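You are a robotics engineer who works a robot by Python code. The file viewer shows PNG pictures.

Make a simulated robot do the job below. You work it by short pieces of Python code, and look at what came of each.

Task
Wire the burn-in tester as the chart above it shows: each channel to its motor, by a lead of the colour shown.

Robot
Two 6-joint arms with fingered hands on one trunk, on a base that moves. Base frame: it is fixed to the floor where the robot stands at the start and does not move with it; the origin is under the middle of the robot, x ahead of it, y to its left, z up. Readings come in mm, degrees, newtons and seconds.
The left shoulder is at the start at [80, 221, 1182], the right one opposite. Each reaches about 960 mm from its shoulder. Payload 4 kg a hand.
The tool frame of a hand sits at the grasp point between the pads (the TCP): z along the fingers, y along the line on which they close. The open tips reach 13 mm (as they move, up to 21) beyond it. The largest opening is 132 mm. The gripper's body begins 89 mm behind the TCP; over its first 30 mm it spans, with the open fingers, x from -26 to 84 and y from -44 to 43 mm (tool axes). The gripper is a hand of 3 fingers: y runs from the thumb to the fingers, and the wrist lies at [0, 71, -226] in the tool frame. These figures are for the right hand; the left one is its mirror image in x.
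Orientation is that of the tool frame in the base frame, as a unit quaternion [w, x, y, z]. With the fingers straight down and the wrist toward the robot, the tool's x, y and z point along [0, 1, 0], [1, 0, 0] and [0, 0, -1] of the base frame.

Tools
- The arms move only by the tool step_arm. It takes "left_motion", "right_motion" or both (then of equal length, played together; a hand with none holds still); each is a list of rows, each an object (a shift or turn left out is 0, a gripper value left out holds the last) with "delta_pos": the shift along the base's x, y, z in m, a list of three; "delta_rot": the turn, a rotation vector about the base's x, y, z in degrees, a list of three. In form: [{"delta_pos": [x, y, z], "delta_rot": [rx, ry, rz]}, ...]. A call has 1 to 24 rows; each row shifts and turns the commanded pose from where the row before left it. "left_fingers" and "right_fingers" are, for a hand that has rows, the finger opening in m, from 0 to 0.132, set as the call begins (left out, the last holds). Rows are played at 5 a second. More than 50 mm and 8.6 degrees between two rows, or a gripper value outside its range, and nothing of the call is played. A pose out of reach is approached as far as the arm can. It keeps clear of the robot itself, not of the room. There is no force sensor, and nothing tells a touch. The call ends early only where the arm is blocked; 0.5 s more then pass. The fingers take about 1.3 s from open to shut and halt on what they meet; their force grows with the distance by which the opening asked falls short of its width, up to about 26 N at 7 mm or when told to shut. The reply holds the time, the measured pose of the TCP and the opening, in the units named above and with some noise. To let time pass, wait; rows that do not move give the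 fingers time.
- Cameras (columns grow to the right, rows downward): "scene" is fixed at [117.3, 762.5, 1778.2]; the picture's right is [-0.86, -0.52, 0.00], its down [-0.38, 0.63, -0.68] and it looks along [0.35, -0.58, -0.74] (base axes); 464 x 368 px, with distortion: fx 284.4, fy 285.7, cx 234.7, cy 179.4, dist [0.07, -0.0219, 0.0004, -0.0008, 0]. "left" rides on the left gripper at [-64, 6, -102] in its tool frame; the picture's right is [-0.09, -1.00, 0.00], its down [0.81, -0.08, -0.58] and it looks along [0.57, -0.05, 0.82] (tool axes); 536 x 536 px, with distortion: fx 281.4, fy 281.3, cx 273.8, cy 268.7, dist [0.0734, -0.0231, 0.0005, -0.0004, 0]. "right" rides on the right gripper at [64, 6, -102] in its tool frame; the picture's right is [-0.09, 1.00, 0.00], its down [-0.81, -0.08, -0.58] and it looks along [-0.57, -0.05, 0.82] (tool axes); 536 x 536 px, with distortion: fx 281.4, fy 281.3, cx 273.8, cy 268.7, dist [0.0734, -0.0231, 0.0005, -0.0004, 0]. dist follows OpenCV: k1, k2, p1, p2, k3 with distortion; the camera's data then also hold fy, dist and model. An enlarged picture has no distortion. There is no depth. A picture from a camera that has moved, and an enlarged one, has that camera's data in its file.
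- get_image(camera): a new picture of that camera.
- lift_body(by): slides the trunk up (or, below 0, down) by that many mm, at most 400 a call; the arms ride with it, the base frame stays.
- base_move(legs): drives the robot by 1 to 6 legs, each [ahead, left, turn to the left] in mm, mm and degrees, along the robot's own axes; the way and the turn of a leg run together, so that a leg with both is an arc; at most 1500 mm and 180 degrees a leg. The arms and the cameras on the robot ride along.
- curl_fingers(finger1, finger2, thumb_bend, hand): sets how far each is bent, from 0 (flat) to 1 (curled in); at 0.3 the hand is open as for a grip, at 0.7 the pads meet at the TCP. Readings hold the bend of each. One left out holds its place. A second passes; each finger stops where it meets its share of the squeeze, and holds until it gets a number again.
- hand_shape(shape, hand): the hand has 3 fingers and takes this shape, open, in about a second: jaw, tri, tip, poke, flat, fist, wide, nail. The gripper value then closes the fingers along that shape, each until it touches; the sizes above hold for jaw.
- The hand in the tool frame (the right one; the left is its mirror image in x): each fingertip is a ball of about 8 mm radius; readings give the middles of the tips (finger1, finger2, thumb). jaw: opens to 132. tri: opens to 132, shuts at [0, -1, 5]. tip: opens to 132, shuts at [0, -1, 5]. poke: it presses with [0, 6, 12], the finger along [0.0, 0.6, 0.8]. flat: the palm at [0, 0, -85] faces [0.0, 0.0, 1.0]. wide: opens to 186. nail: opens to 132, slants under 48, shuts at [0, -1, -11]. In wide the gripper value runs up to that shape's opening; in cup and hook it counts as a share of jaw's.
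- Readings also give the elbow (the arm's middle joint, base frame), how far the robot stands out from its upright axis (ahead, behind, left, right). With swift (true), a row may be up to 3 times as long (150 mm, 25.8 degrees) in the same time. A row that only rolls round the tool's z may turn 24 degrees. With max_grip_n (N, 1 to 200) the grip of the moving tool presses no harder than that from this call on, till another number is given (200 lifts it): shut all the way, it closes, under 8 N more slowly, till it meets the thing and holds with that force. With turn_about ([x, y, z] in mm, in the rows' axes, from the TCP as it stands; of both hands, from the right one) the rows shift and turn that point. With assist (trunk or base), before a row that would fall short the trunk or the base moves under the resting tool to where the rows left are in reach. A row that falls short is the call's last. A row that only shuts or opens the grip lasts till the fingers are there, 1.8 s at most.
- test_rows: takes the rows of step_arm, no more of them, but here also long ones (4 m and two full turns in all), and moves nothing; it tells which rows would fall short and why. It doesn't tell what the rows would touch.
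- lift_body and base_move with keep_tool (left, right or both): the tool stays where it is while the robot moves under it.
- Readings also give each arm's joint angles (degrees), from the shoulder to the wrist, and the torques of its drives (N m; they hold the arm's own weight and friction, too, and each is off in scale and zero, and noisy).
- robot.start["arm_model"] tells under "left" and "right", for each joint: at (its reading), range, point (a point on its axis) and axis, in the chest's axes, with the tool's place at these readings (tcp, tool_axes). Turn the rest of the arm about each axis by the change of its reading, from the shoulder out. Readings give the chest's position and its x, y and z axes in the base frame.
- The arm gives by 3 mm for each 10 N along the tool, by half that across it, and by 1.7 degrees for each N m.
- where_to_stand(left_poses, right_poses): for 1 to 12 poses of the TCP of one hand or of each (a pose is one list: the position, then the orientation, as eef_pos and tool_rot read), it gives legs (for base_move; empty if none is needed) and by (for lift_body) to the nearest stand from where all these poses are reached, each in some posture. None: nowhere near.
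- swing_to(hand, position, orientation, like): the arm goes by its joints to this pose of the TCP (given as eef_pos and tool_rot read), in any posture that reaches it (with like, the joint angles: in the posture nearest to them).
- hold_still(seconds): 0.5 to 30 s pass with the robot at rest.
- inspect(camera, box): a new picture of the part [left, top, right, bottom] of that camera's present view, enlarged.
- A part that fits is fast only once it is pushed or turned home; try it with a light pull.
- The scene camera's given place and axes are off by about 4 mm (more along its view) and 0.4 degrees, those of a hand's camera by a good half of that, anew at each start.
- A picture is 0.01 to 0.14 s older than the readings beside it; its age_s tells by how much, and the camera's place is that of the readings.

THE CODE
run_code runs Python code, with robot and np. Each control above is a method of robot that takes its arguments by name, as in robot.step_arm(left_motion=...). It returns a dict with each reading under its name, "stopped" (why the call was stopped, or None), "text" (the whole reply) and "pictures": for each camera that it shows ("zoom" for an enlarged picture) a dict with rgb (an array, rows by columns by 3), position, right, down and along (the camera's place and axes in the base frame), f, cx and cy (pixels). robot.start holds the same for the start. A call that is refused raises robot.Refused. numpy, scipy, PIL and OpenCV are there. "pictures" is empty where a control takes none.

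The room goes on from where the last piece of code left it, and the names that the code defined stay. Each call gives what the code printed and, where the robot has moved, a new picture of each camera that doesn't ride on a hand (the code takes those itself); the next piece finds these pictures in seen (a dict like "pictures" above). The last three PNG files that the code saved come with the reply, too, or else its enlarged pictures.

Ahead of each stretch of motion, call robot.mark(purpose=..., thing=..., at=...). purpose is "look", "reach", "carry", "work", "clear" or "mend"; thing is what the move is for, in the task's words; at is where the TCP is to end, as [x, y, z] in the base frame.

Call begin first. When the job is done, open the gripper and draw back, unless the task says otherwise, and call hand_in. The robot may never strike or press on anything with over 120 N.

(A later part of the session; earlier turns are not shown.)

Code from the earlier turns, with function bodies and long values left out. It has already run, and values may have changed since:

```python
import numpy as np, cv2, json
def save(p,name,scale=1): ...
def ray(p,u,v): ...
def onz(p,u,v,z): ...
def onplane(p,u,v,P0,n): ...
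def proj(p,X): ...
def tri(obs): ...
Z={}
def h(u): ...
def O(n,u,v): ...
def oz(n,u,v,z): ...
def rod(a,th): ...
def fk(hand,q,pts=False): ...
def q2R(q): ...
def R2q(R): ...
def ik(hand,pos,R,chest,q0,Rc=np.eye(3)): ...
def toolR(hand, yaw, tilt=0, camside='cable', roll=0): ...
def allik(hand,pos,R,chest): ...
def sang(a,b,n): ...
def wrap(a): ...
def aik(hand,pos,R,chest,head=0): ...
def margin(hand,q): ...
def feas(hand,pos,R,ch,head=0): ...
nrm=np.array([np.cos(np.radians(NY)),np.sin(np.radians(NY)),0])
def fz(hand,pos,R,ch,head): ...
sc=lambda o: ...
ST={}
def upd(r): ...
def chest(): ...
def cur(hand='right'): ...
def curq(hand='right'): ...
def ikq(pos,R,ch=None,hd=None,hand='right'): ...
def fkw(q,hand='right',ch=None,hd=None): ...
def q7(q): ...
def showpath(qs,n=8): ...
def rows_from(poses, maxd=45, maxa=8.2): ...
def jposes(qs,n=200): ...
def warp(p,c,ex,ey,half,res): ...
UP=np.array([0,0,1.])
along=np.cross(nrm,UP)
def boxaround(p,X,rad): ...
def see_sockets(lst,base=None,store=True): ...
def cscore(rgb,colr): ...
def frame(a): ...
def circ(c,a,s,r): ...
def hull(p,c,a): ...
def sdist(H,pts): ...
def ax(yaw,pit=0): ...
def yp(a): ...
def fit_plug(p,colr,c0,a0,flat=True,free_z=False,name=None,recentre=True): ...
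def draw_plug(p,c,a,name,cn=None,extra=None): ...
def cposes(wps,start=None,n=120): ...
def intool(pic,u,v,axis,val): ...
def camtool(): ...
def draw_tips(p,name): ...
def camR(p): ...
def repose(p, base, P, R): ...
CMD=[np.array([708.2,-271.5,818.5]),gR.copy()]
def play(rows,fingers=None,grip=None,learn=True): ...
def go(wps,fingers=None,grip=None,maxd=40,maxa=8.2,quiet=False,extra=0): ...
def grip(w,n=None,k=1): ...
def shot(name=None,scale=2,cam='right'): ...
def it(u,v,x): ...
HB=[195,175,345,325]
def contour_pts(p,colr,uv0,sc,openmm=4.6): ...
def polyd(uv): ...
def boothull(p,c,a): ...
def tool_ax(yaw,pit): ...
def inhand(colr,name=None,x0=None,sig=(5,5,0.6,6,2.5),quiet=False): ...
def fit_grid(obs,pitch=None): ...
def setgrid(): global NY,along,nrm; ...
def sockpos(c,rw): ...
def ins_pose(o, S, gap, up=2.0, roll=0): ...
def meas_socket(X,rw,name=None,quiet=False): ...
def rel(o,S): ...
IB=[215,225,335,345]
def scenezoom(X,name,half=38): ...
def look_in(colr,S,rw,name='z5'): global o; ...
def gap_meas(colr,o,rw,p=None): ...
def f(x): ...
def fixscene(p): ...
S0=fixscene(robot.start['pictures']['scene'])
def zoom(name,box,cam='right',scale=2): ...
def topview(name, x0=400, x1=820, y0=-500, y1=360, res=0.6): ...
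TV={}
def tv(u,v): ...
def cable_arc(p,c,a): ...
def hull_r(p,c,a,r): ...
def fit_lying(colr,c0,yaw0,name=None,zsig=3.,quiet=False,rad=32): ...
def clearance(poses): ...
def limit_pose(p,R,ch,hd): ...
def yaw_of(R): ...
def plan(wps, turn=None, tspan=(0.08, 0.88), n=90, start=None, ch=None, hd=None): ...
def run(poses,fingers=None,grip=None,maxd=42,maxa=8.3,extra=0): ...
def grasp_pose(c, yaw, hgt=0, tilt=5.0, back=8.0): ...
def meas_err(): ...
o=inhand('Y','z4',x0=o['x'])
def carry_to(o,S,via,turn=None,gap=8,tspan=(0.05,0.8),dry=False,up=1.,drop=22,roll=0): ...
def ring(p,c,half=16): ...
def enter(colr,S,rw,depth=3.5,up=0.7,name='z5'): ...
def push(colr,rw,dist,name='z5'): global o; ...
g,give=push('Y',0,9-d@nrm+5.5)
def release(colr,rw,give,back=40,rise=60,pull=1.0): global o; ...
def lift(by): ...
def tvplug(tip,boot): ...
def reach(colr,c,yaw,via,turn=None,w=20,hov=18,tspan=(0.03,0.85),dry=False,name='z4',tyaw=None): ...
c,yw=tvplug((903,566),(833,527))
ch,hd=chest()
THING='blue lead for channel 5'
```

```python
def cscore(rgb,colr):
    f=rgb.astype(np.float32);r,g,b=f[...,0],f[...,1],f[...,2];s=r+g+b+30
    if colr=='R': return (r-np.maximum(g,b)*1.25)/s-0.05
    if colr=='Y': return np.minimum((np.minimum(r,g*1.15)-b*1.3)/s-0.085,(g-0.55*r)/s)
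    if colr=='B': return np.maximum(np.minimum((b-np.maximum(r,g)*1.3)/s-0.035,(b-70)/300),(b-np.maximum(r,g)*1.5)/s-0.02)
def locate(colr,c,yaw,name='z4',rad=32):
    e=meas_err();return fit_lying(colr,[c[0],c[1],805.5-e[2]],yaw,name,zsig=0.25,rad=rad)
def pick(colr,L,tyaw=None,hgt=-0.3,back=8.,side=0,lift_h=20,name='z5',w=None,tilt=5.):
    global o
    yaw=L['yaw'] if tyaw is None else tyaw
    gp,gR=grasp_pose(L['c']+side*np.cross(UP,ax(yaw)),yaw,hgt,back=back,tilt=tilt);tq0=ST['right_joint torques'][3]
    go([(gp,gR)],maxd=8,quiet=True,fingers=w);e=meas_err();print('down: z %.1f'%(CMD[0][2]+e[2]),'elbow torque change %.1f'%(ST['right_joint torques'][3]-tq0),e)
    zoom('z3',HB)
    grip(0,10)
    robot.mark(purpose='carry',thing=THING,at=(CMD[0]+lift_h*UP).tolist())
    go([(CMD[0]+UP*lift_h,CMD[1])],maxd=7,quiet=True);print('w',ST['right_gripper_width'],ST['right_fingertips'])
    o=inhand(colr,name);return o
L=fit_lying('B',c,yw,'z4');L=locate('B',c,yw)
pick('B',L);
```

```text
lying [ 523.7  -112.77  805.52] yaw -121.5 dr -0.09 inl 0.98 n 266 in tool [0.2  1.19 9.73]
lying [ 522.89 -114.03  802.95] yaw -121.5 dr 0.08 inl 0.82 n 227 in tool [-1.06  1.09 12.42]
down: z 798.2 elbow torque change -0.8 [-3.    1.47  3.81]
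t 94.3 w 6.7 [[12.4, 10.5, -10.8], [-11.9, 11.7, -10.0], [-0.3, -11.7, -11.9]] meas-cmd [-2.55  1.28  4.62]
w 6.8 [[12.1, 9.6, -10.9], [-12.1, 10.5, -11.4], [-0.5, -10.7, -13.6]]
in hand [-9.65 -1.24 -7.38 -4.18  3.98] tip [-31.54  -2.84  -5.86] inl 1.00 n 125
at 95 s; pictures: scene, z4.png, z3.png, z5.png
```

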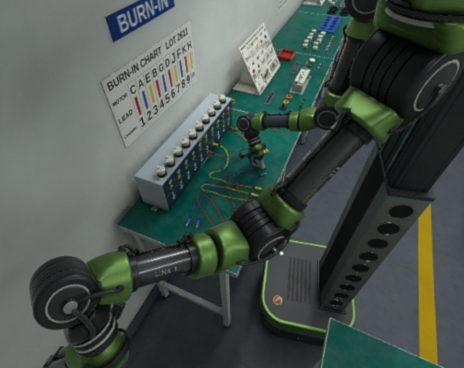

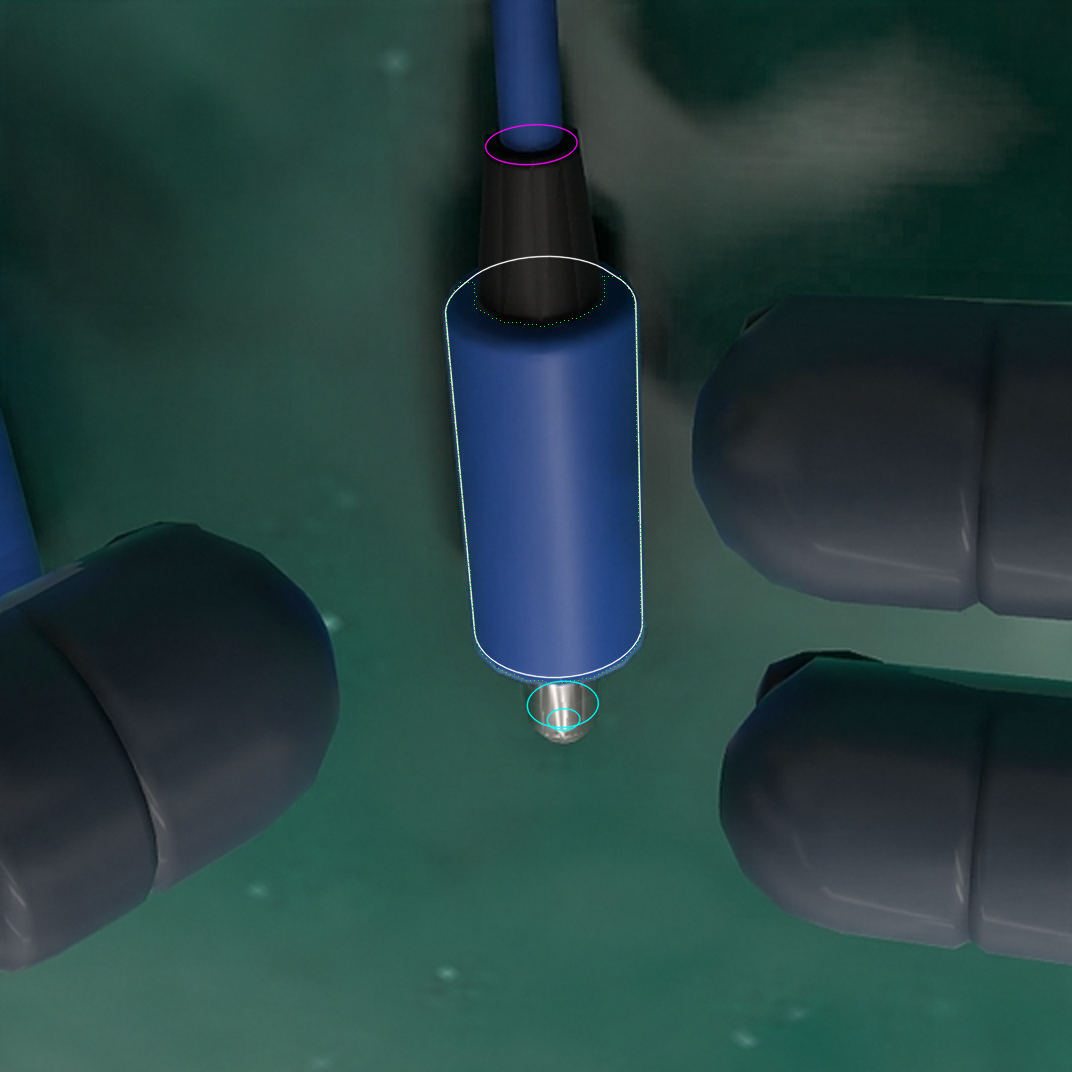

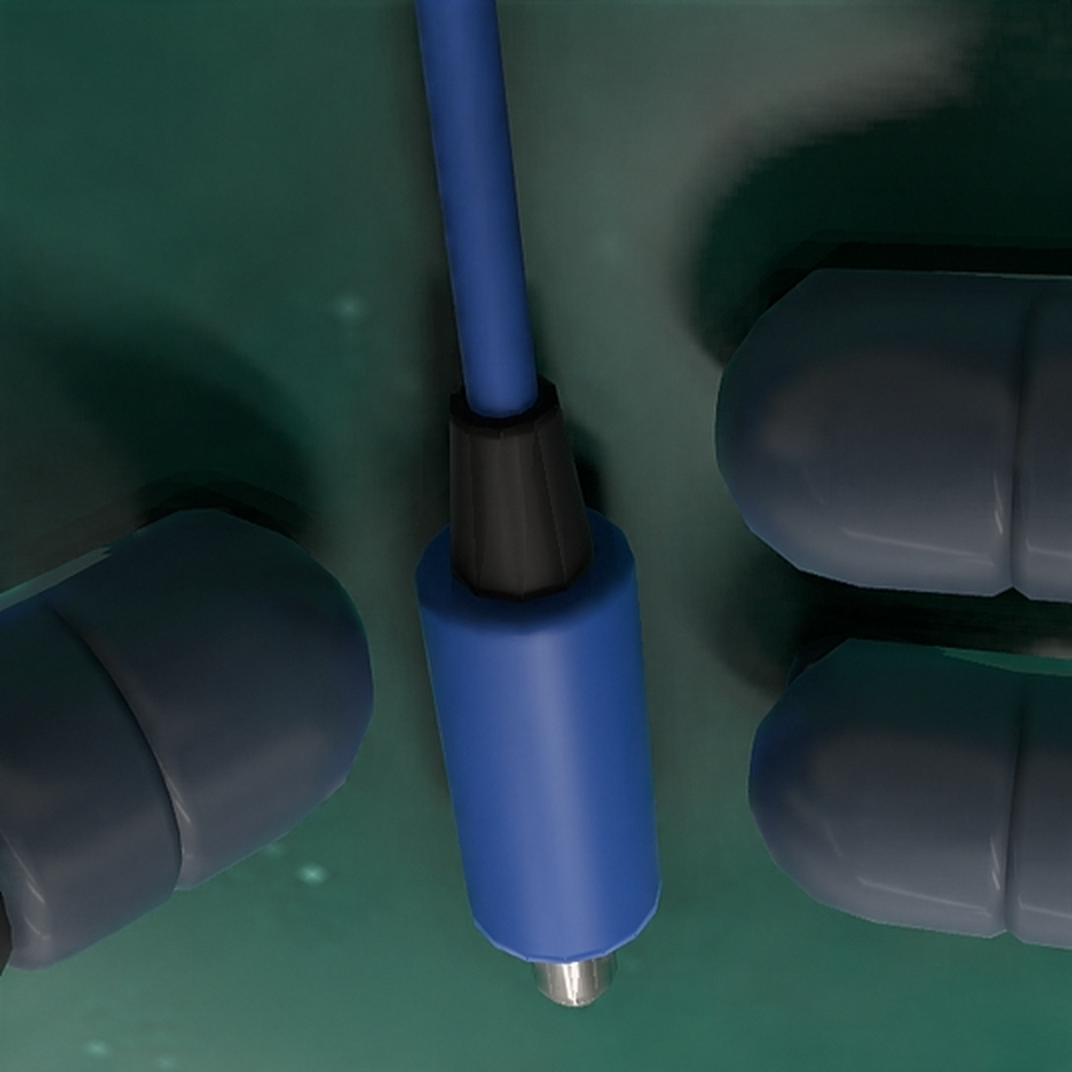

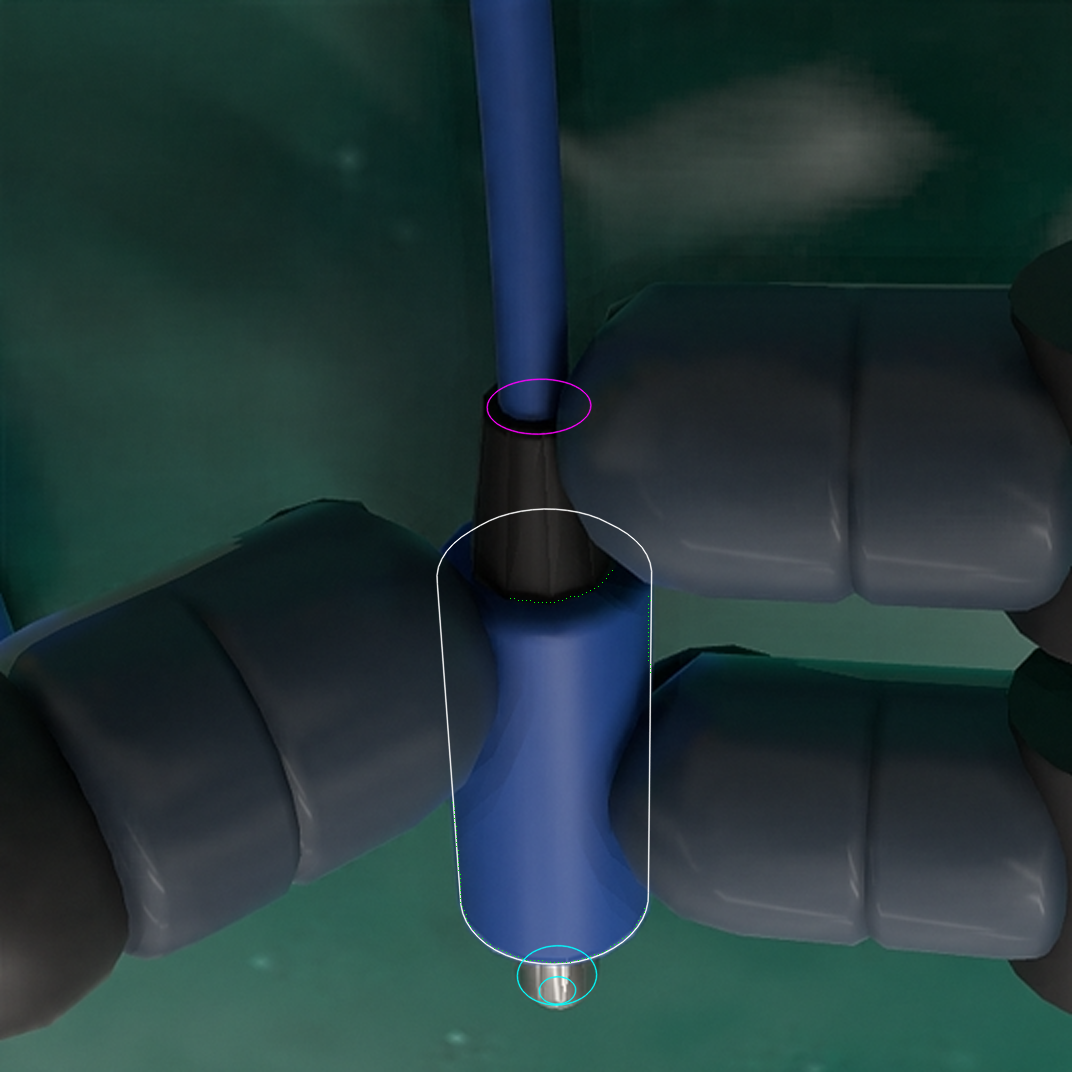

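```python
S=sockpos(5,0)
robot.mark(purpose='carry',thing=THING,at=ins_pose(o,S,8)[0].tolist())
r=carry_to(o,S,[[535,-105,860],[620,-50,880]],turn=130)
S,d=look_in('B',S,0,'z4');shot('r2')
def safe(d): return abs(d@along)<5 and abs(d[2])<5 and -14<d@nrm<-3 and o['inl']>0.7
if safe(d):
    robot.mark(purpose='work',thing=THING,at=ins_pose(o,S,-9)[0].tolist())
    S2,d=enter('B',S,0)
```

```text
plan: turn 133, margin 5 jump 2, most lean 17, end off 0.0, clearance 19, lowest 816 [ -9.  21.  48. -40. -82. -60.]
t 100.5 rows 22 [727.23  -2.67 832.82] err [0.06 0.84 3.12] w 4.3 [ -9.  22.  48. -40. -82. -60.] [0.08, 14.34, -0.18, 6.03, -0.42, -0.34, -0.16]
no plug in hand
socket moved fwd -1.07 along 0.00 up -1.52  r 9.204 n 563  on plane: along 0.02 up -2.40
tip rel socket: fwd -6.93 along -0.00 up 1.52 axis yaw/pitch 7.6 1.0
t 102.4 cmd [737.53  -1.3  831.46] meas-cmd [-0.33  1.1   0.64] [-0.53 -0.2   0.15] w 0.2
[0.48, 16.59, -0.57, 5.8, -0.46, -0.17, -0.17]
no plug in hand
socket moved fwd 1.63 along -0.09 up -0.07  r 8.966 n 376  on plane: along -0.12 up 1.39
tip rel socket: fwd 1.87 along 0.09 up 0.07 axis yaw/pitch 7.6 0.7
at 103 s; pictures: scene, z4.png, r2.png, z5.png
```

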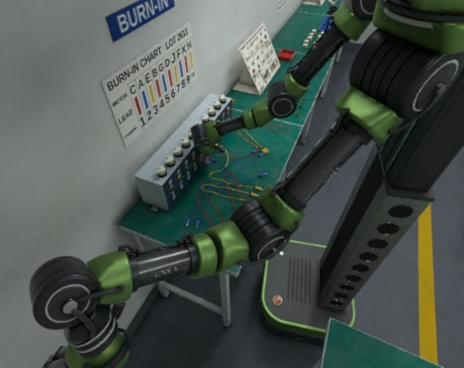

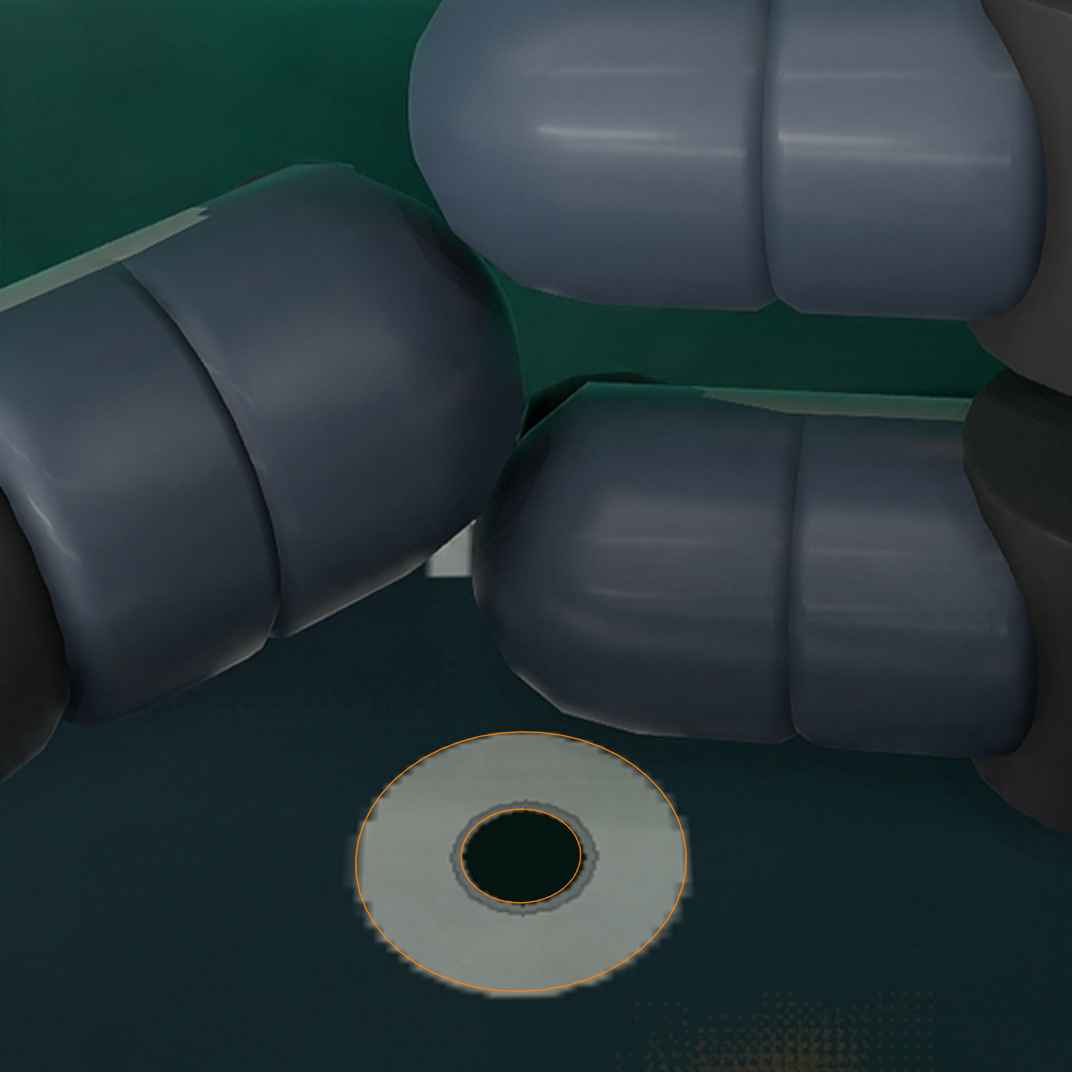

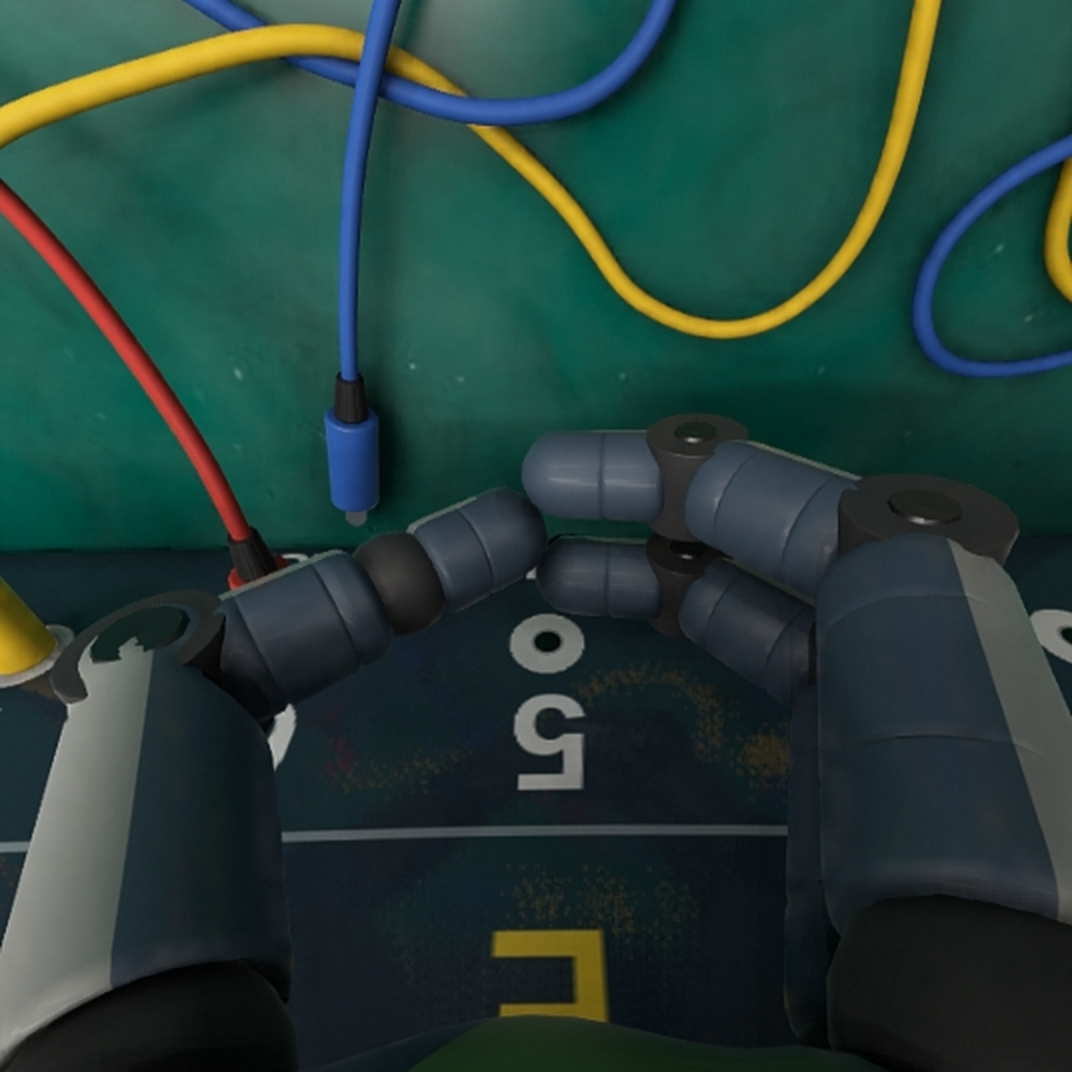

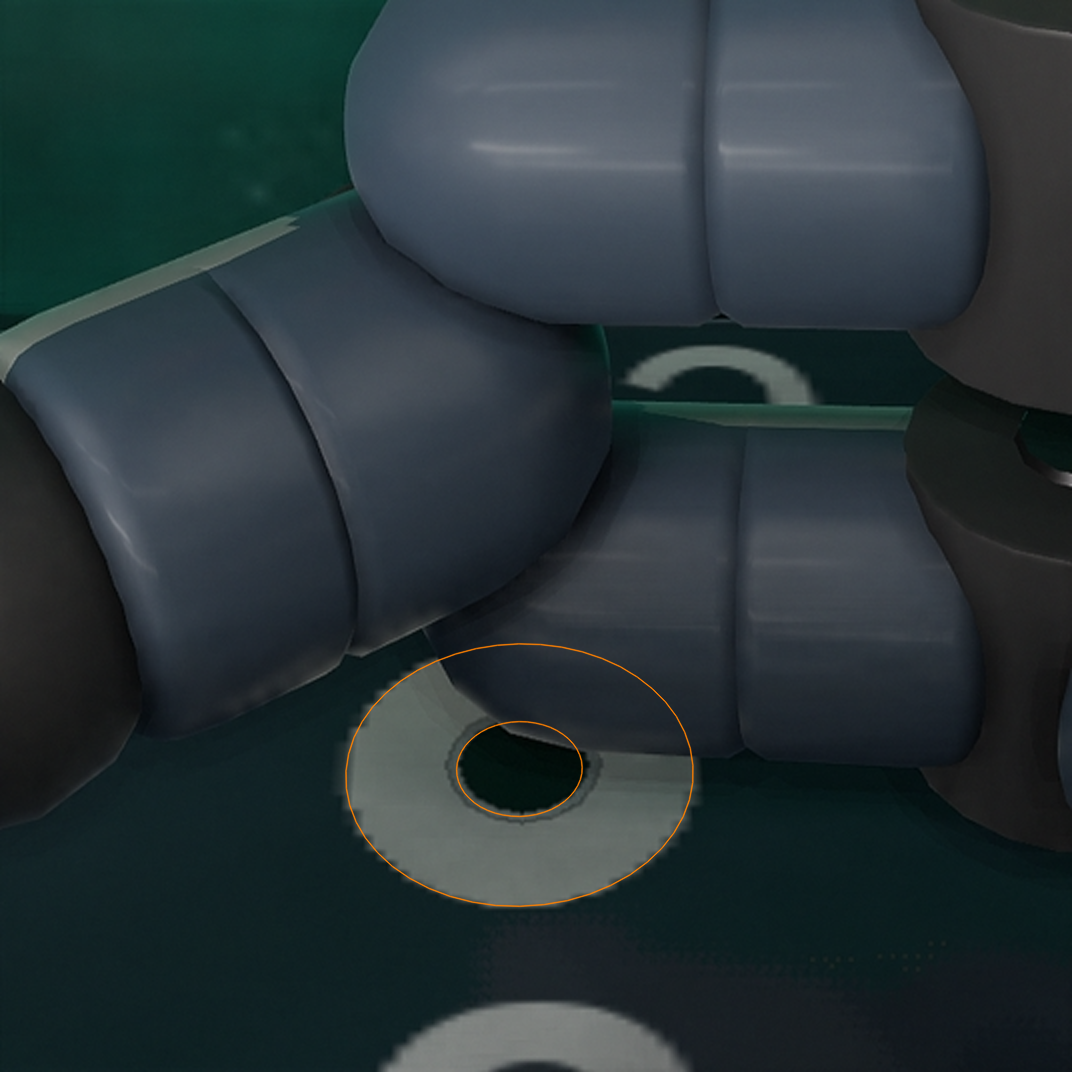

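```python
def look_in(colr,S,rw,name='z5'):
    global o
    o2=inhand(colr,None,x0=o['x'])
    if o2 is None or o2['inl']<0.5:
        zoom(name,HB);shot('r2');raise RuntimeError('plug not as expected in hand')
    o=o2;m=meas_socket(S,rw);S2=S if m is None else m[0];d=rel(o,S2)
    p=zoom(None,IB);draw_plug(p,o['c'],o['a'],name,extra=[circ(S2,nrm,0,9.115),circ(S2,nrm,0,3.3)])
    return S2,d
e=CMD[0]-45*nrm+25*UP
robot.mark(purpose='mend',thing=THING,at=e.tolist())
go([(e,CMD[1])],fingers=22,grip=200,maxd=15)
L=locate('B',[748,-45],8,None);shot('r2');topview('top',x0=480,x1=820,y0=-260,y1=160,res=0.35)
```

```text
t 104.0 cmd [692.92  -7.25 856.46] meas-cmd [-1.52 -0.25  0.04] [-0.41 -0.31  0.16] w 20.9
lying [743.77 -46.35 804.66] yaw 60.0 dr -0.00 inl 0.19 n 23 in tool [-37.43 -48.6   55.08]
at 104 s; pictures: scene, r2.png, top.png
```

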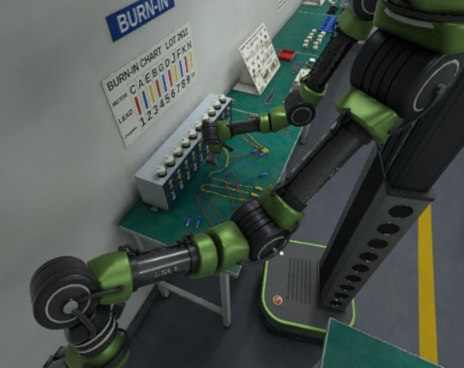

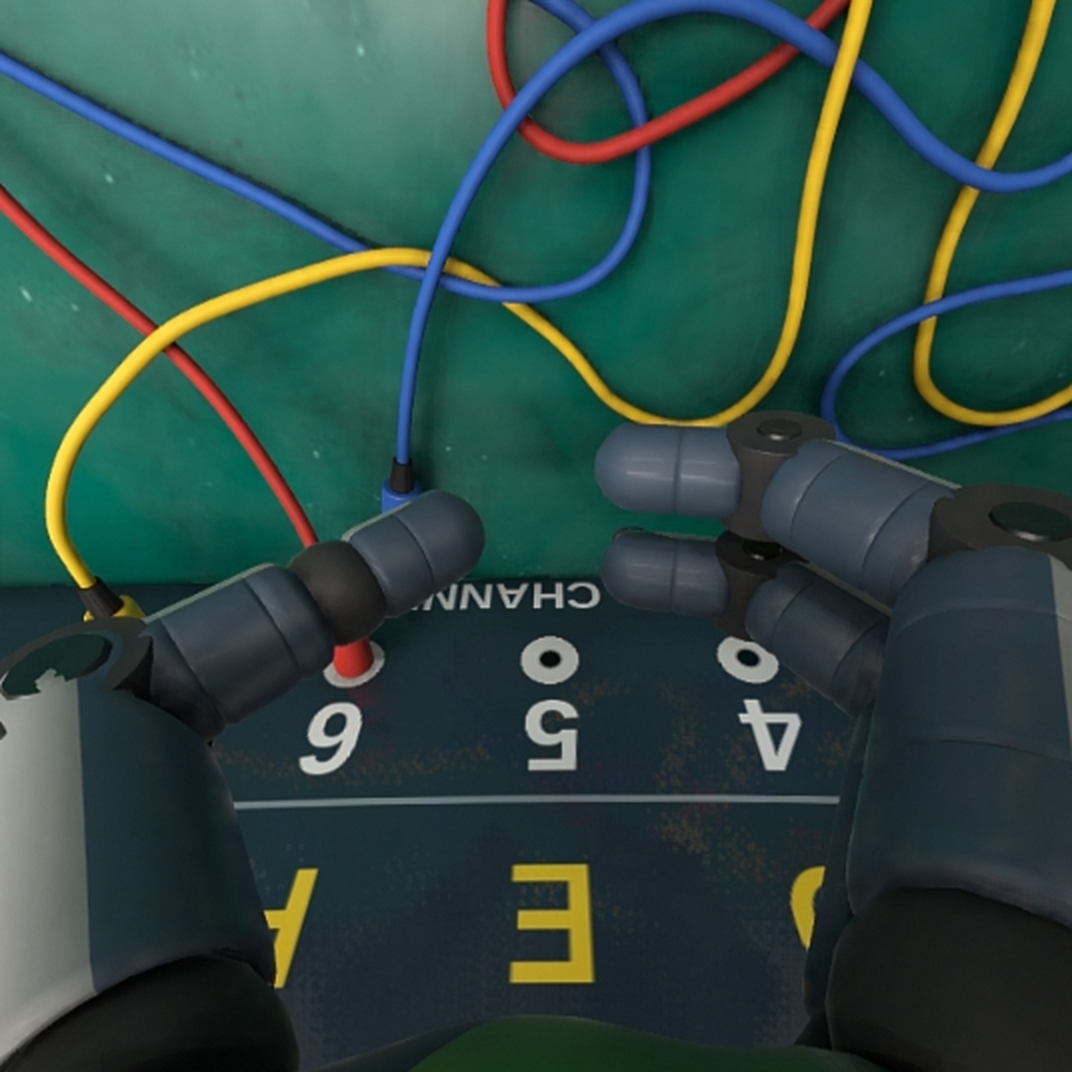

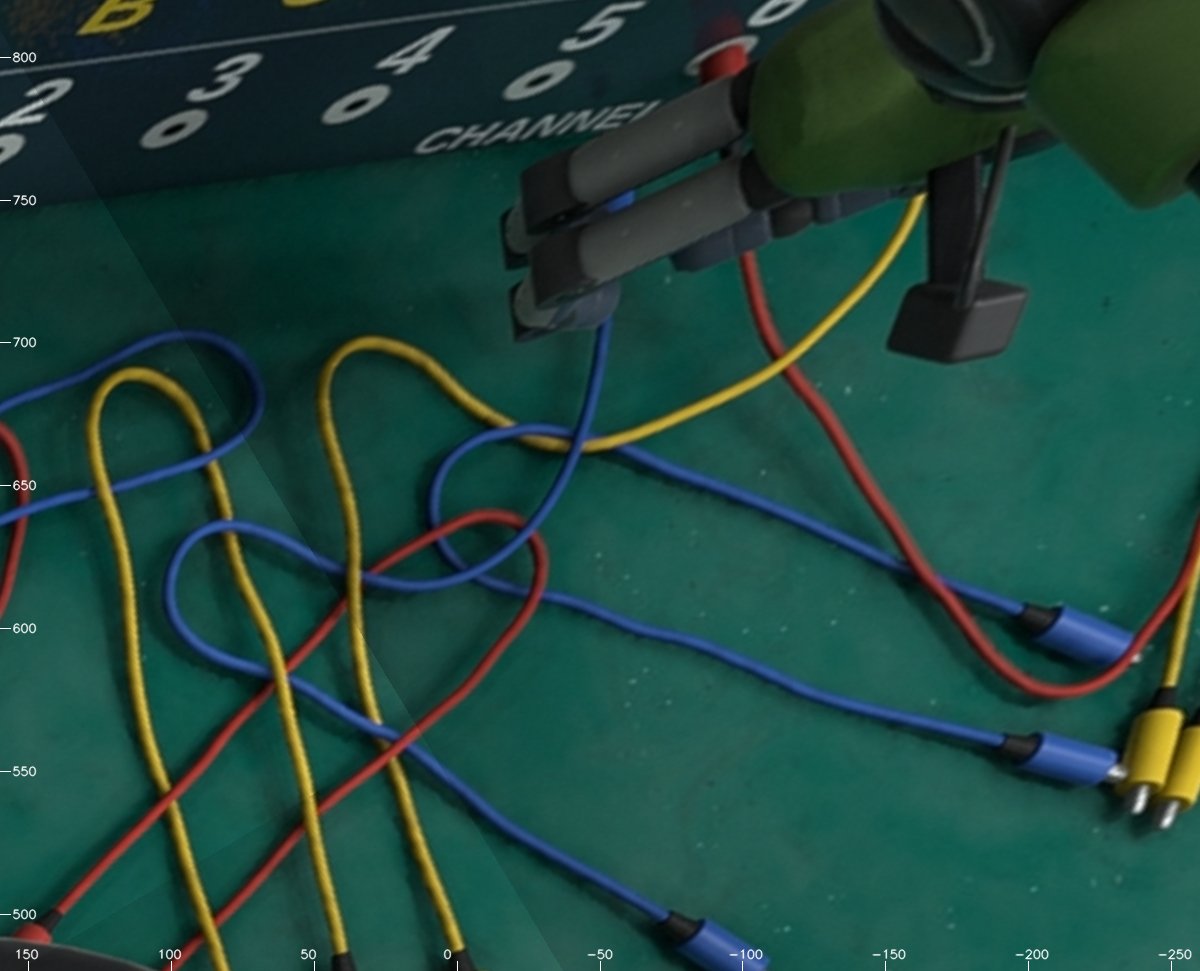

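```python
def cable3d(p,u,v,colr,hs=np.arange(0,70,0.5)):
    # height at which the hand-camera ray meets a cord of that colour in the last top view
    sc=[]
    for hh in hs:
        X=onz(p,h(u),h(v),799.5+hh);o_=S0['position'];Y=o_+(X-o_)*(804-o_[2])/(X[2]-o_[2])
        uu=(TV['y1']-Y[1])/TV['res'];vv=(TV['x1']-Y[0])/TV['res']
        ok=0<=uu<TV['im'].shape[1]-1 and 0<=vv<TV['im'].shape[0]-1
        sc.append(cscore(cv2.getRectSubPix(TV['im'],(1,1),(uu,vv)),colr)[0,0] if ok else -1)
    sc=np.array(sc);m=sc>0;runs=np.split(np.where(m)[0],np.where(np.diff(np.where(m)[0])>1)[0]+1)
    return [onz(p,h(u),h(v),799.5+hs[r_].mean()).round(1).tolist() for r_ in runs if len(r_)]
for q in [(403,440),(406,380),(417,325),(435,268),(468,188),(530,90),(600,35)]: print('blue',q,cable3d(Z['r2'],*q,'B'))
for q in [(305,535),(270,470),(220,398),(100,285)]: print('red',q,cable3d(Z['r2'],*q,'R'))
for q in [(55,520),(100,405),(240,298),(340,265)]: print('yel',q,cable3d(Z['r2'],*q,'Y'))
print('boot end',onz(Z['r2'],h(402),h(463),805))
```

```text
blue (403, 440) []
blue (406, 380) [[691.2, -44.9, 810.0]]
blue (417, 325) [[676.1, -41.3, 810.5]]
blue (435, 268) [[661.6, -36.2, 813.5]]
blue (468, 188) [[645.6, -29.1, 811.8], [640.5, -26.0, 843.5]]
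blue (530, 90) [[628.5, -17.4, 807.8], [626.3, -16.6, 862.8]]
blue (600, 35) [[619.3, -5.3, 813.0]]
red (305, 535) []
red (270, 470) [[705.6, -72.9, 836.8]]
red (220, 398) [[690.7, -82.7, 831.2]]
red (100, 285) [[671.5, -104.8, 823.2]]
yel (55, 520) [[717.9, -117.9, 847.2]]
yel (100, 405) [[695.1, -108.5, 832.5]]
yel (240, 298) [[666.4, -71.5, 834.2]]
yel (340, 265) [[657.6, -51.2, 834.2]]
boot end [720.86 -48.59 805.  ]
at 104 s; pictures: none, as the robot has not moved
```

```python
e=meas_err();print(e)
gp,gR=grasp_pose([692,-45.2,805.5-e[2]],-8,4,tilt=2,back=0)
robot.mark(purpose='mend',thing=THING,at=gp.tolist())
go([(gp+[-2,8,35],gR),(gp+[0,0,14],gR),(gp,gR)],fingers=13,maxd=14,extra=1)
zoom('z3',HB);shot('r2');print(ST['right_joint torques'],meas_err())
```

```text
[-1.21  0.48  0.84]
t 105.7 cmd [692.33 -44.94 800.37] meas-cmd [-1.63  1.14  1.33] [-0.59 -0.49  0.19] w 13.5
[0.11, 15.07, -0.05, 6.16, -0.36, -0.33, -0.06] [-0.92  0.87  0.65]
at 106 s; pictures: scene, z3.png, r2.png
```

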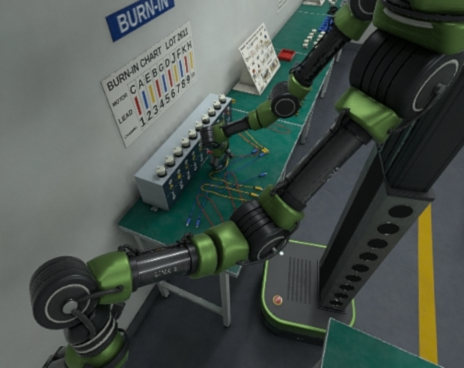

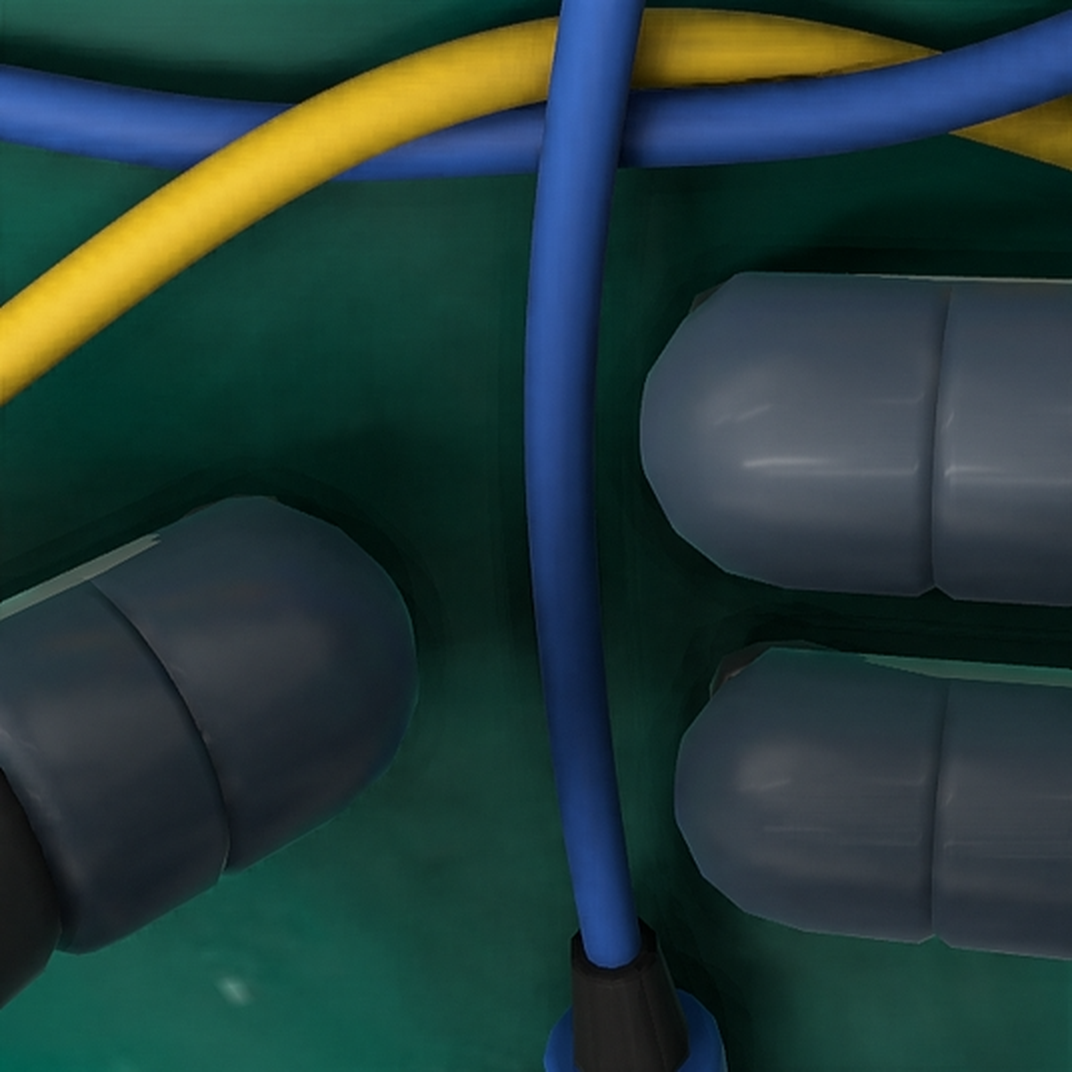

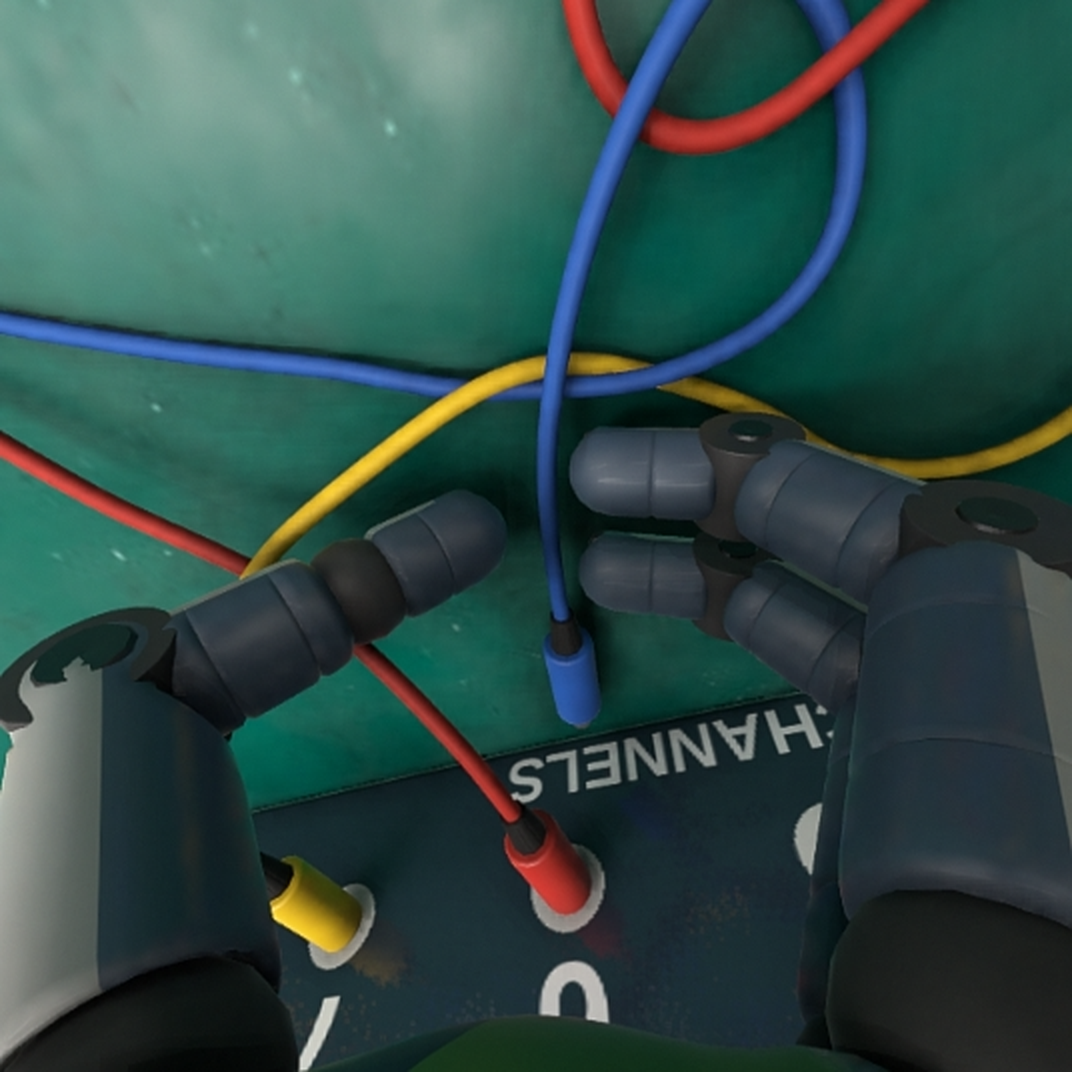

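```python
grip(0,8)
t1=CMD[0]+[-14,52,6];R1=toolR('right',5,2)
robot.mark(purpose='mend',thing=THING,at=t1.tolist())
go([(CMD[0]+[-4,10,7],CMD[1]),(t1,R1)],maxd=12)
shot('r2');zoom('z3',HB);
```

```text
t 106.9 w 0.0 [[11.4, 5.5, -9.5], [-11.5, 5.2, -10.1], [-0.4, -7.9, -9.9]] meas-cmd [-1.53  1.14  1.63]
t 108.5 cmd [678.33   7.06 806.37] meas-cmd [-3.03  0.14  0.33] [-0.54 -0.32  0.26] w 0.0
at 109 s; pictures: scene, r2.png, z3.png
```

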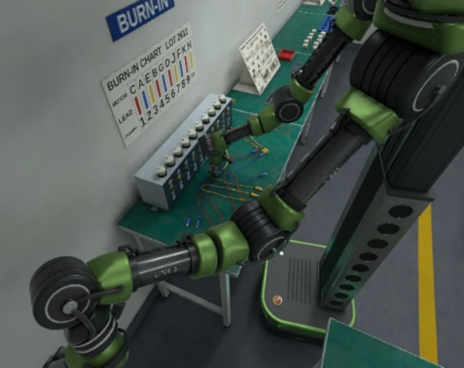

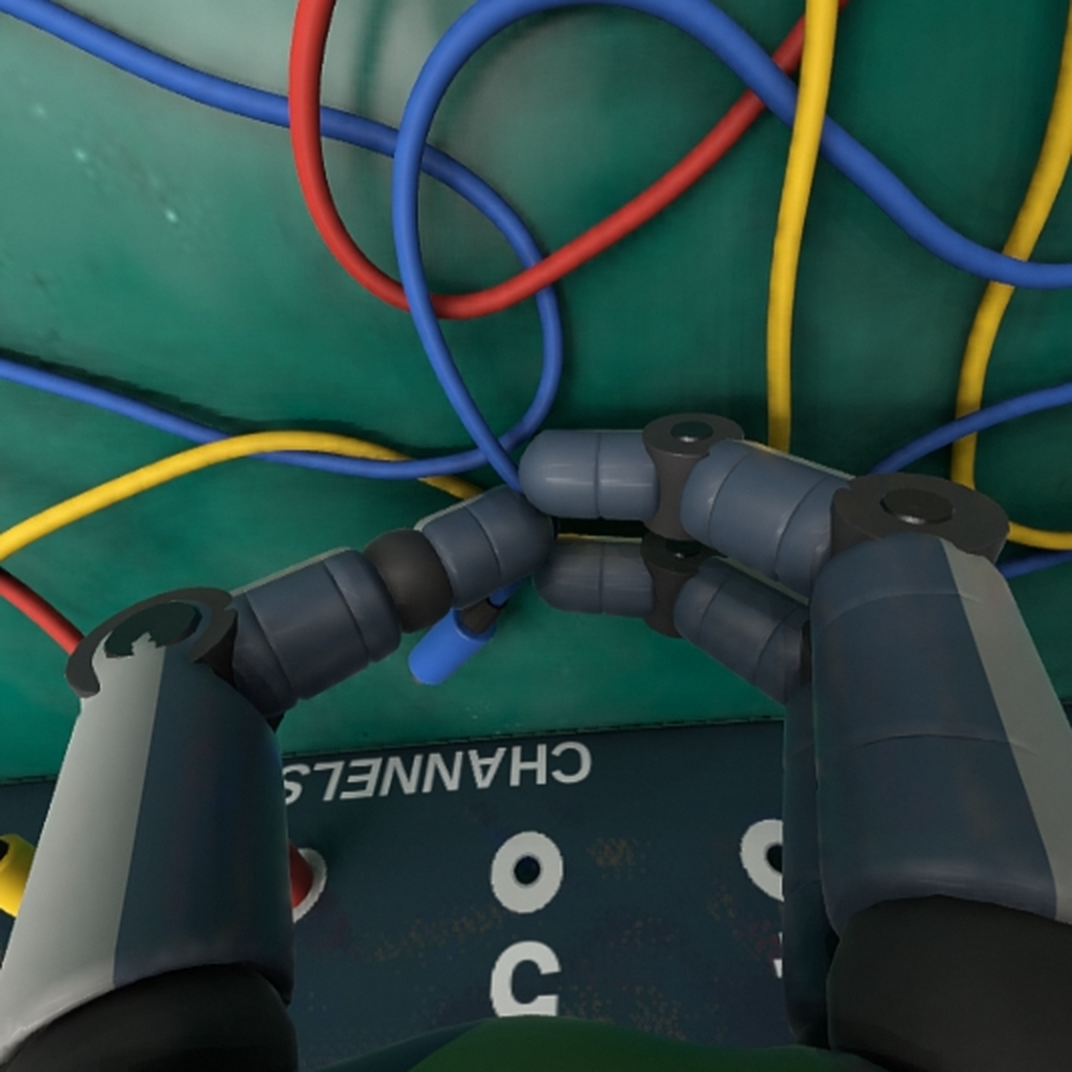

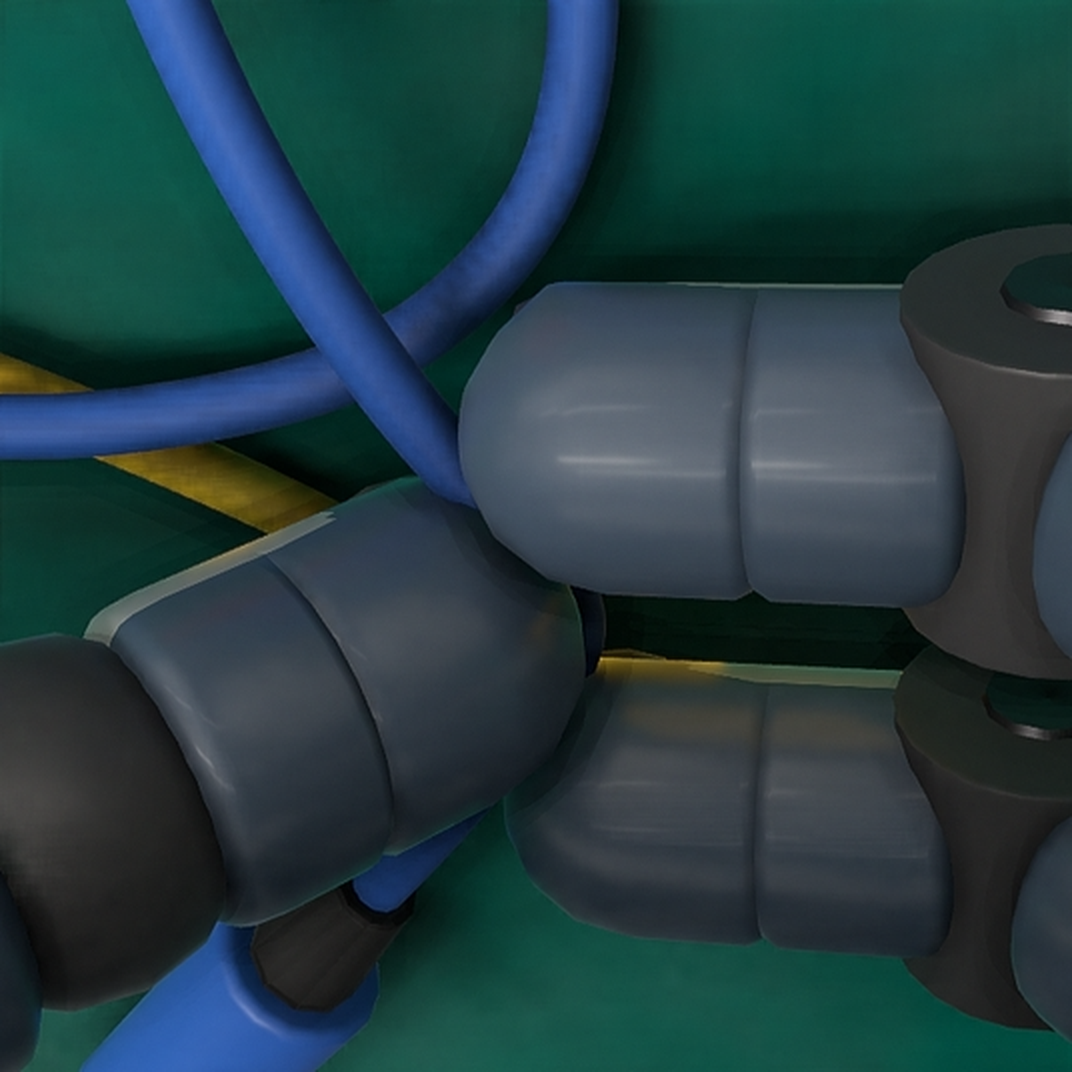

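```python
go([(CMD[0]+[0,22,-1],CMD[1])],maxd=11)
grip(20,200)
go([(CMD[0]+[0,0,14],CMD[1]),(CMD[0]+[22,-12,24],toolR('right',0,4))],maxd=14,extra=1)
shot('r2');
```

```text
t 110.5 cmd [678.33  29.06 805.37] meas-cmd [-2.93  0.64  0.13] [-0.54 -0.32  0.26] w 0.0
t 111.5 w 21.2 [[12.2, 18.4, -10.9], [-12.5, 18.1, -11.1], [0.3, -19.4, -12.7]] meas-cmd [-1.03  0.84 -0.37]
t 113.0 cmd [700.33  17.06 829.37] meas-cmd [-1.43 -0.96 -0.07] [-0.34 -0.24 -0.01] w 20.7
at 113 s; pictures: scene, r2.png
```

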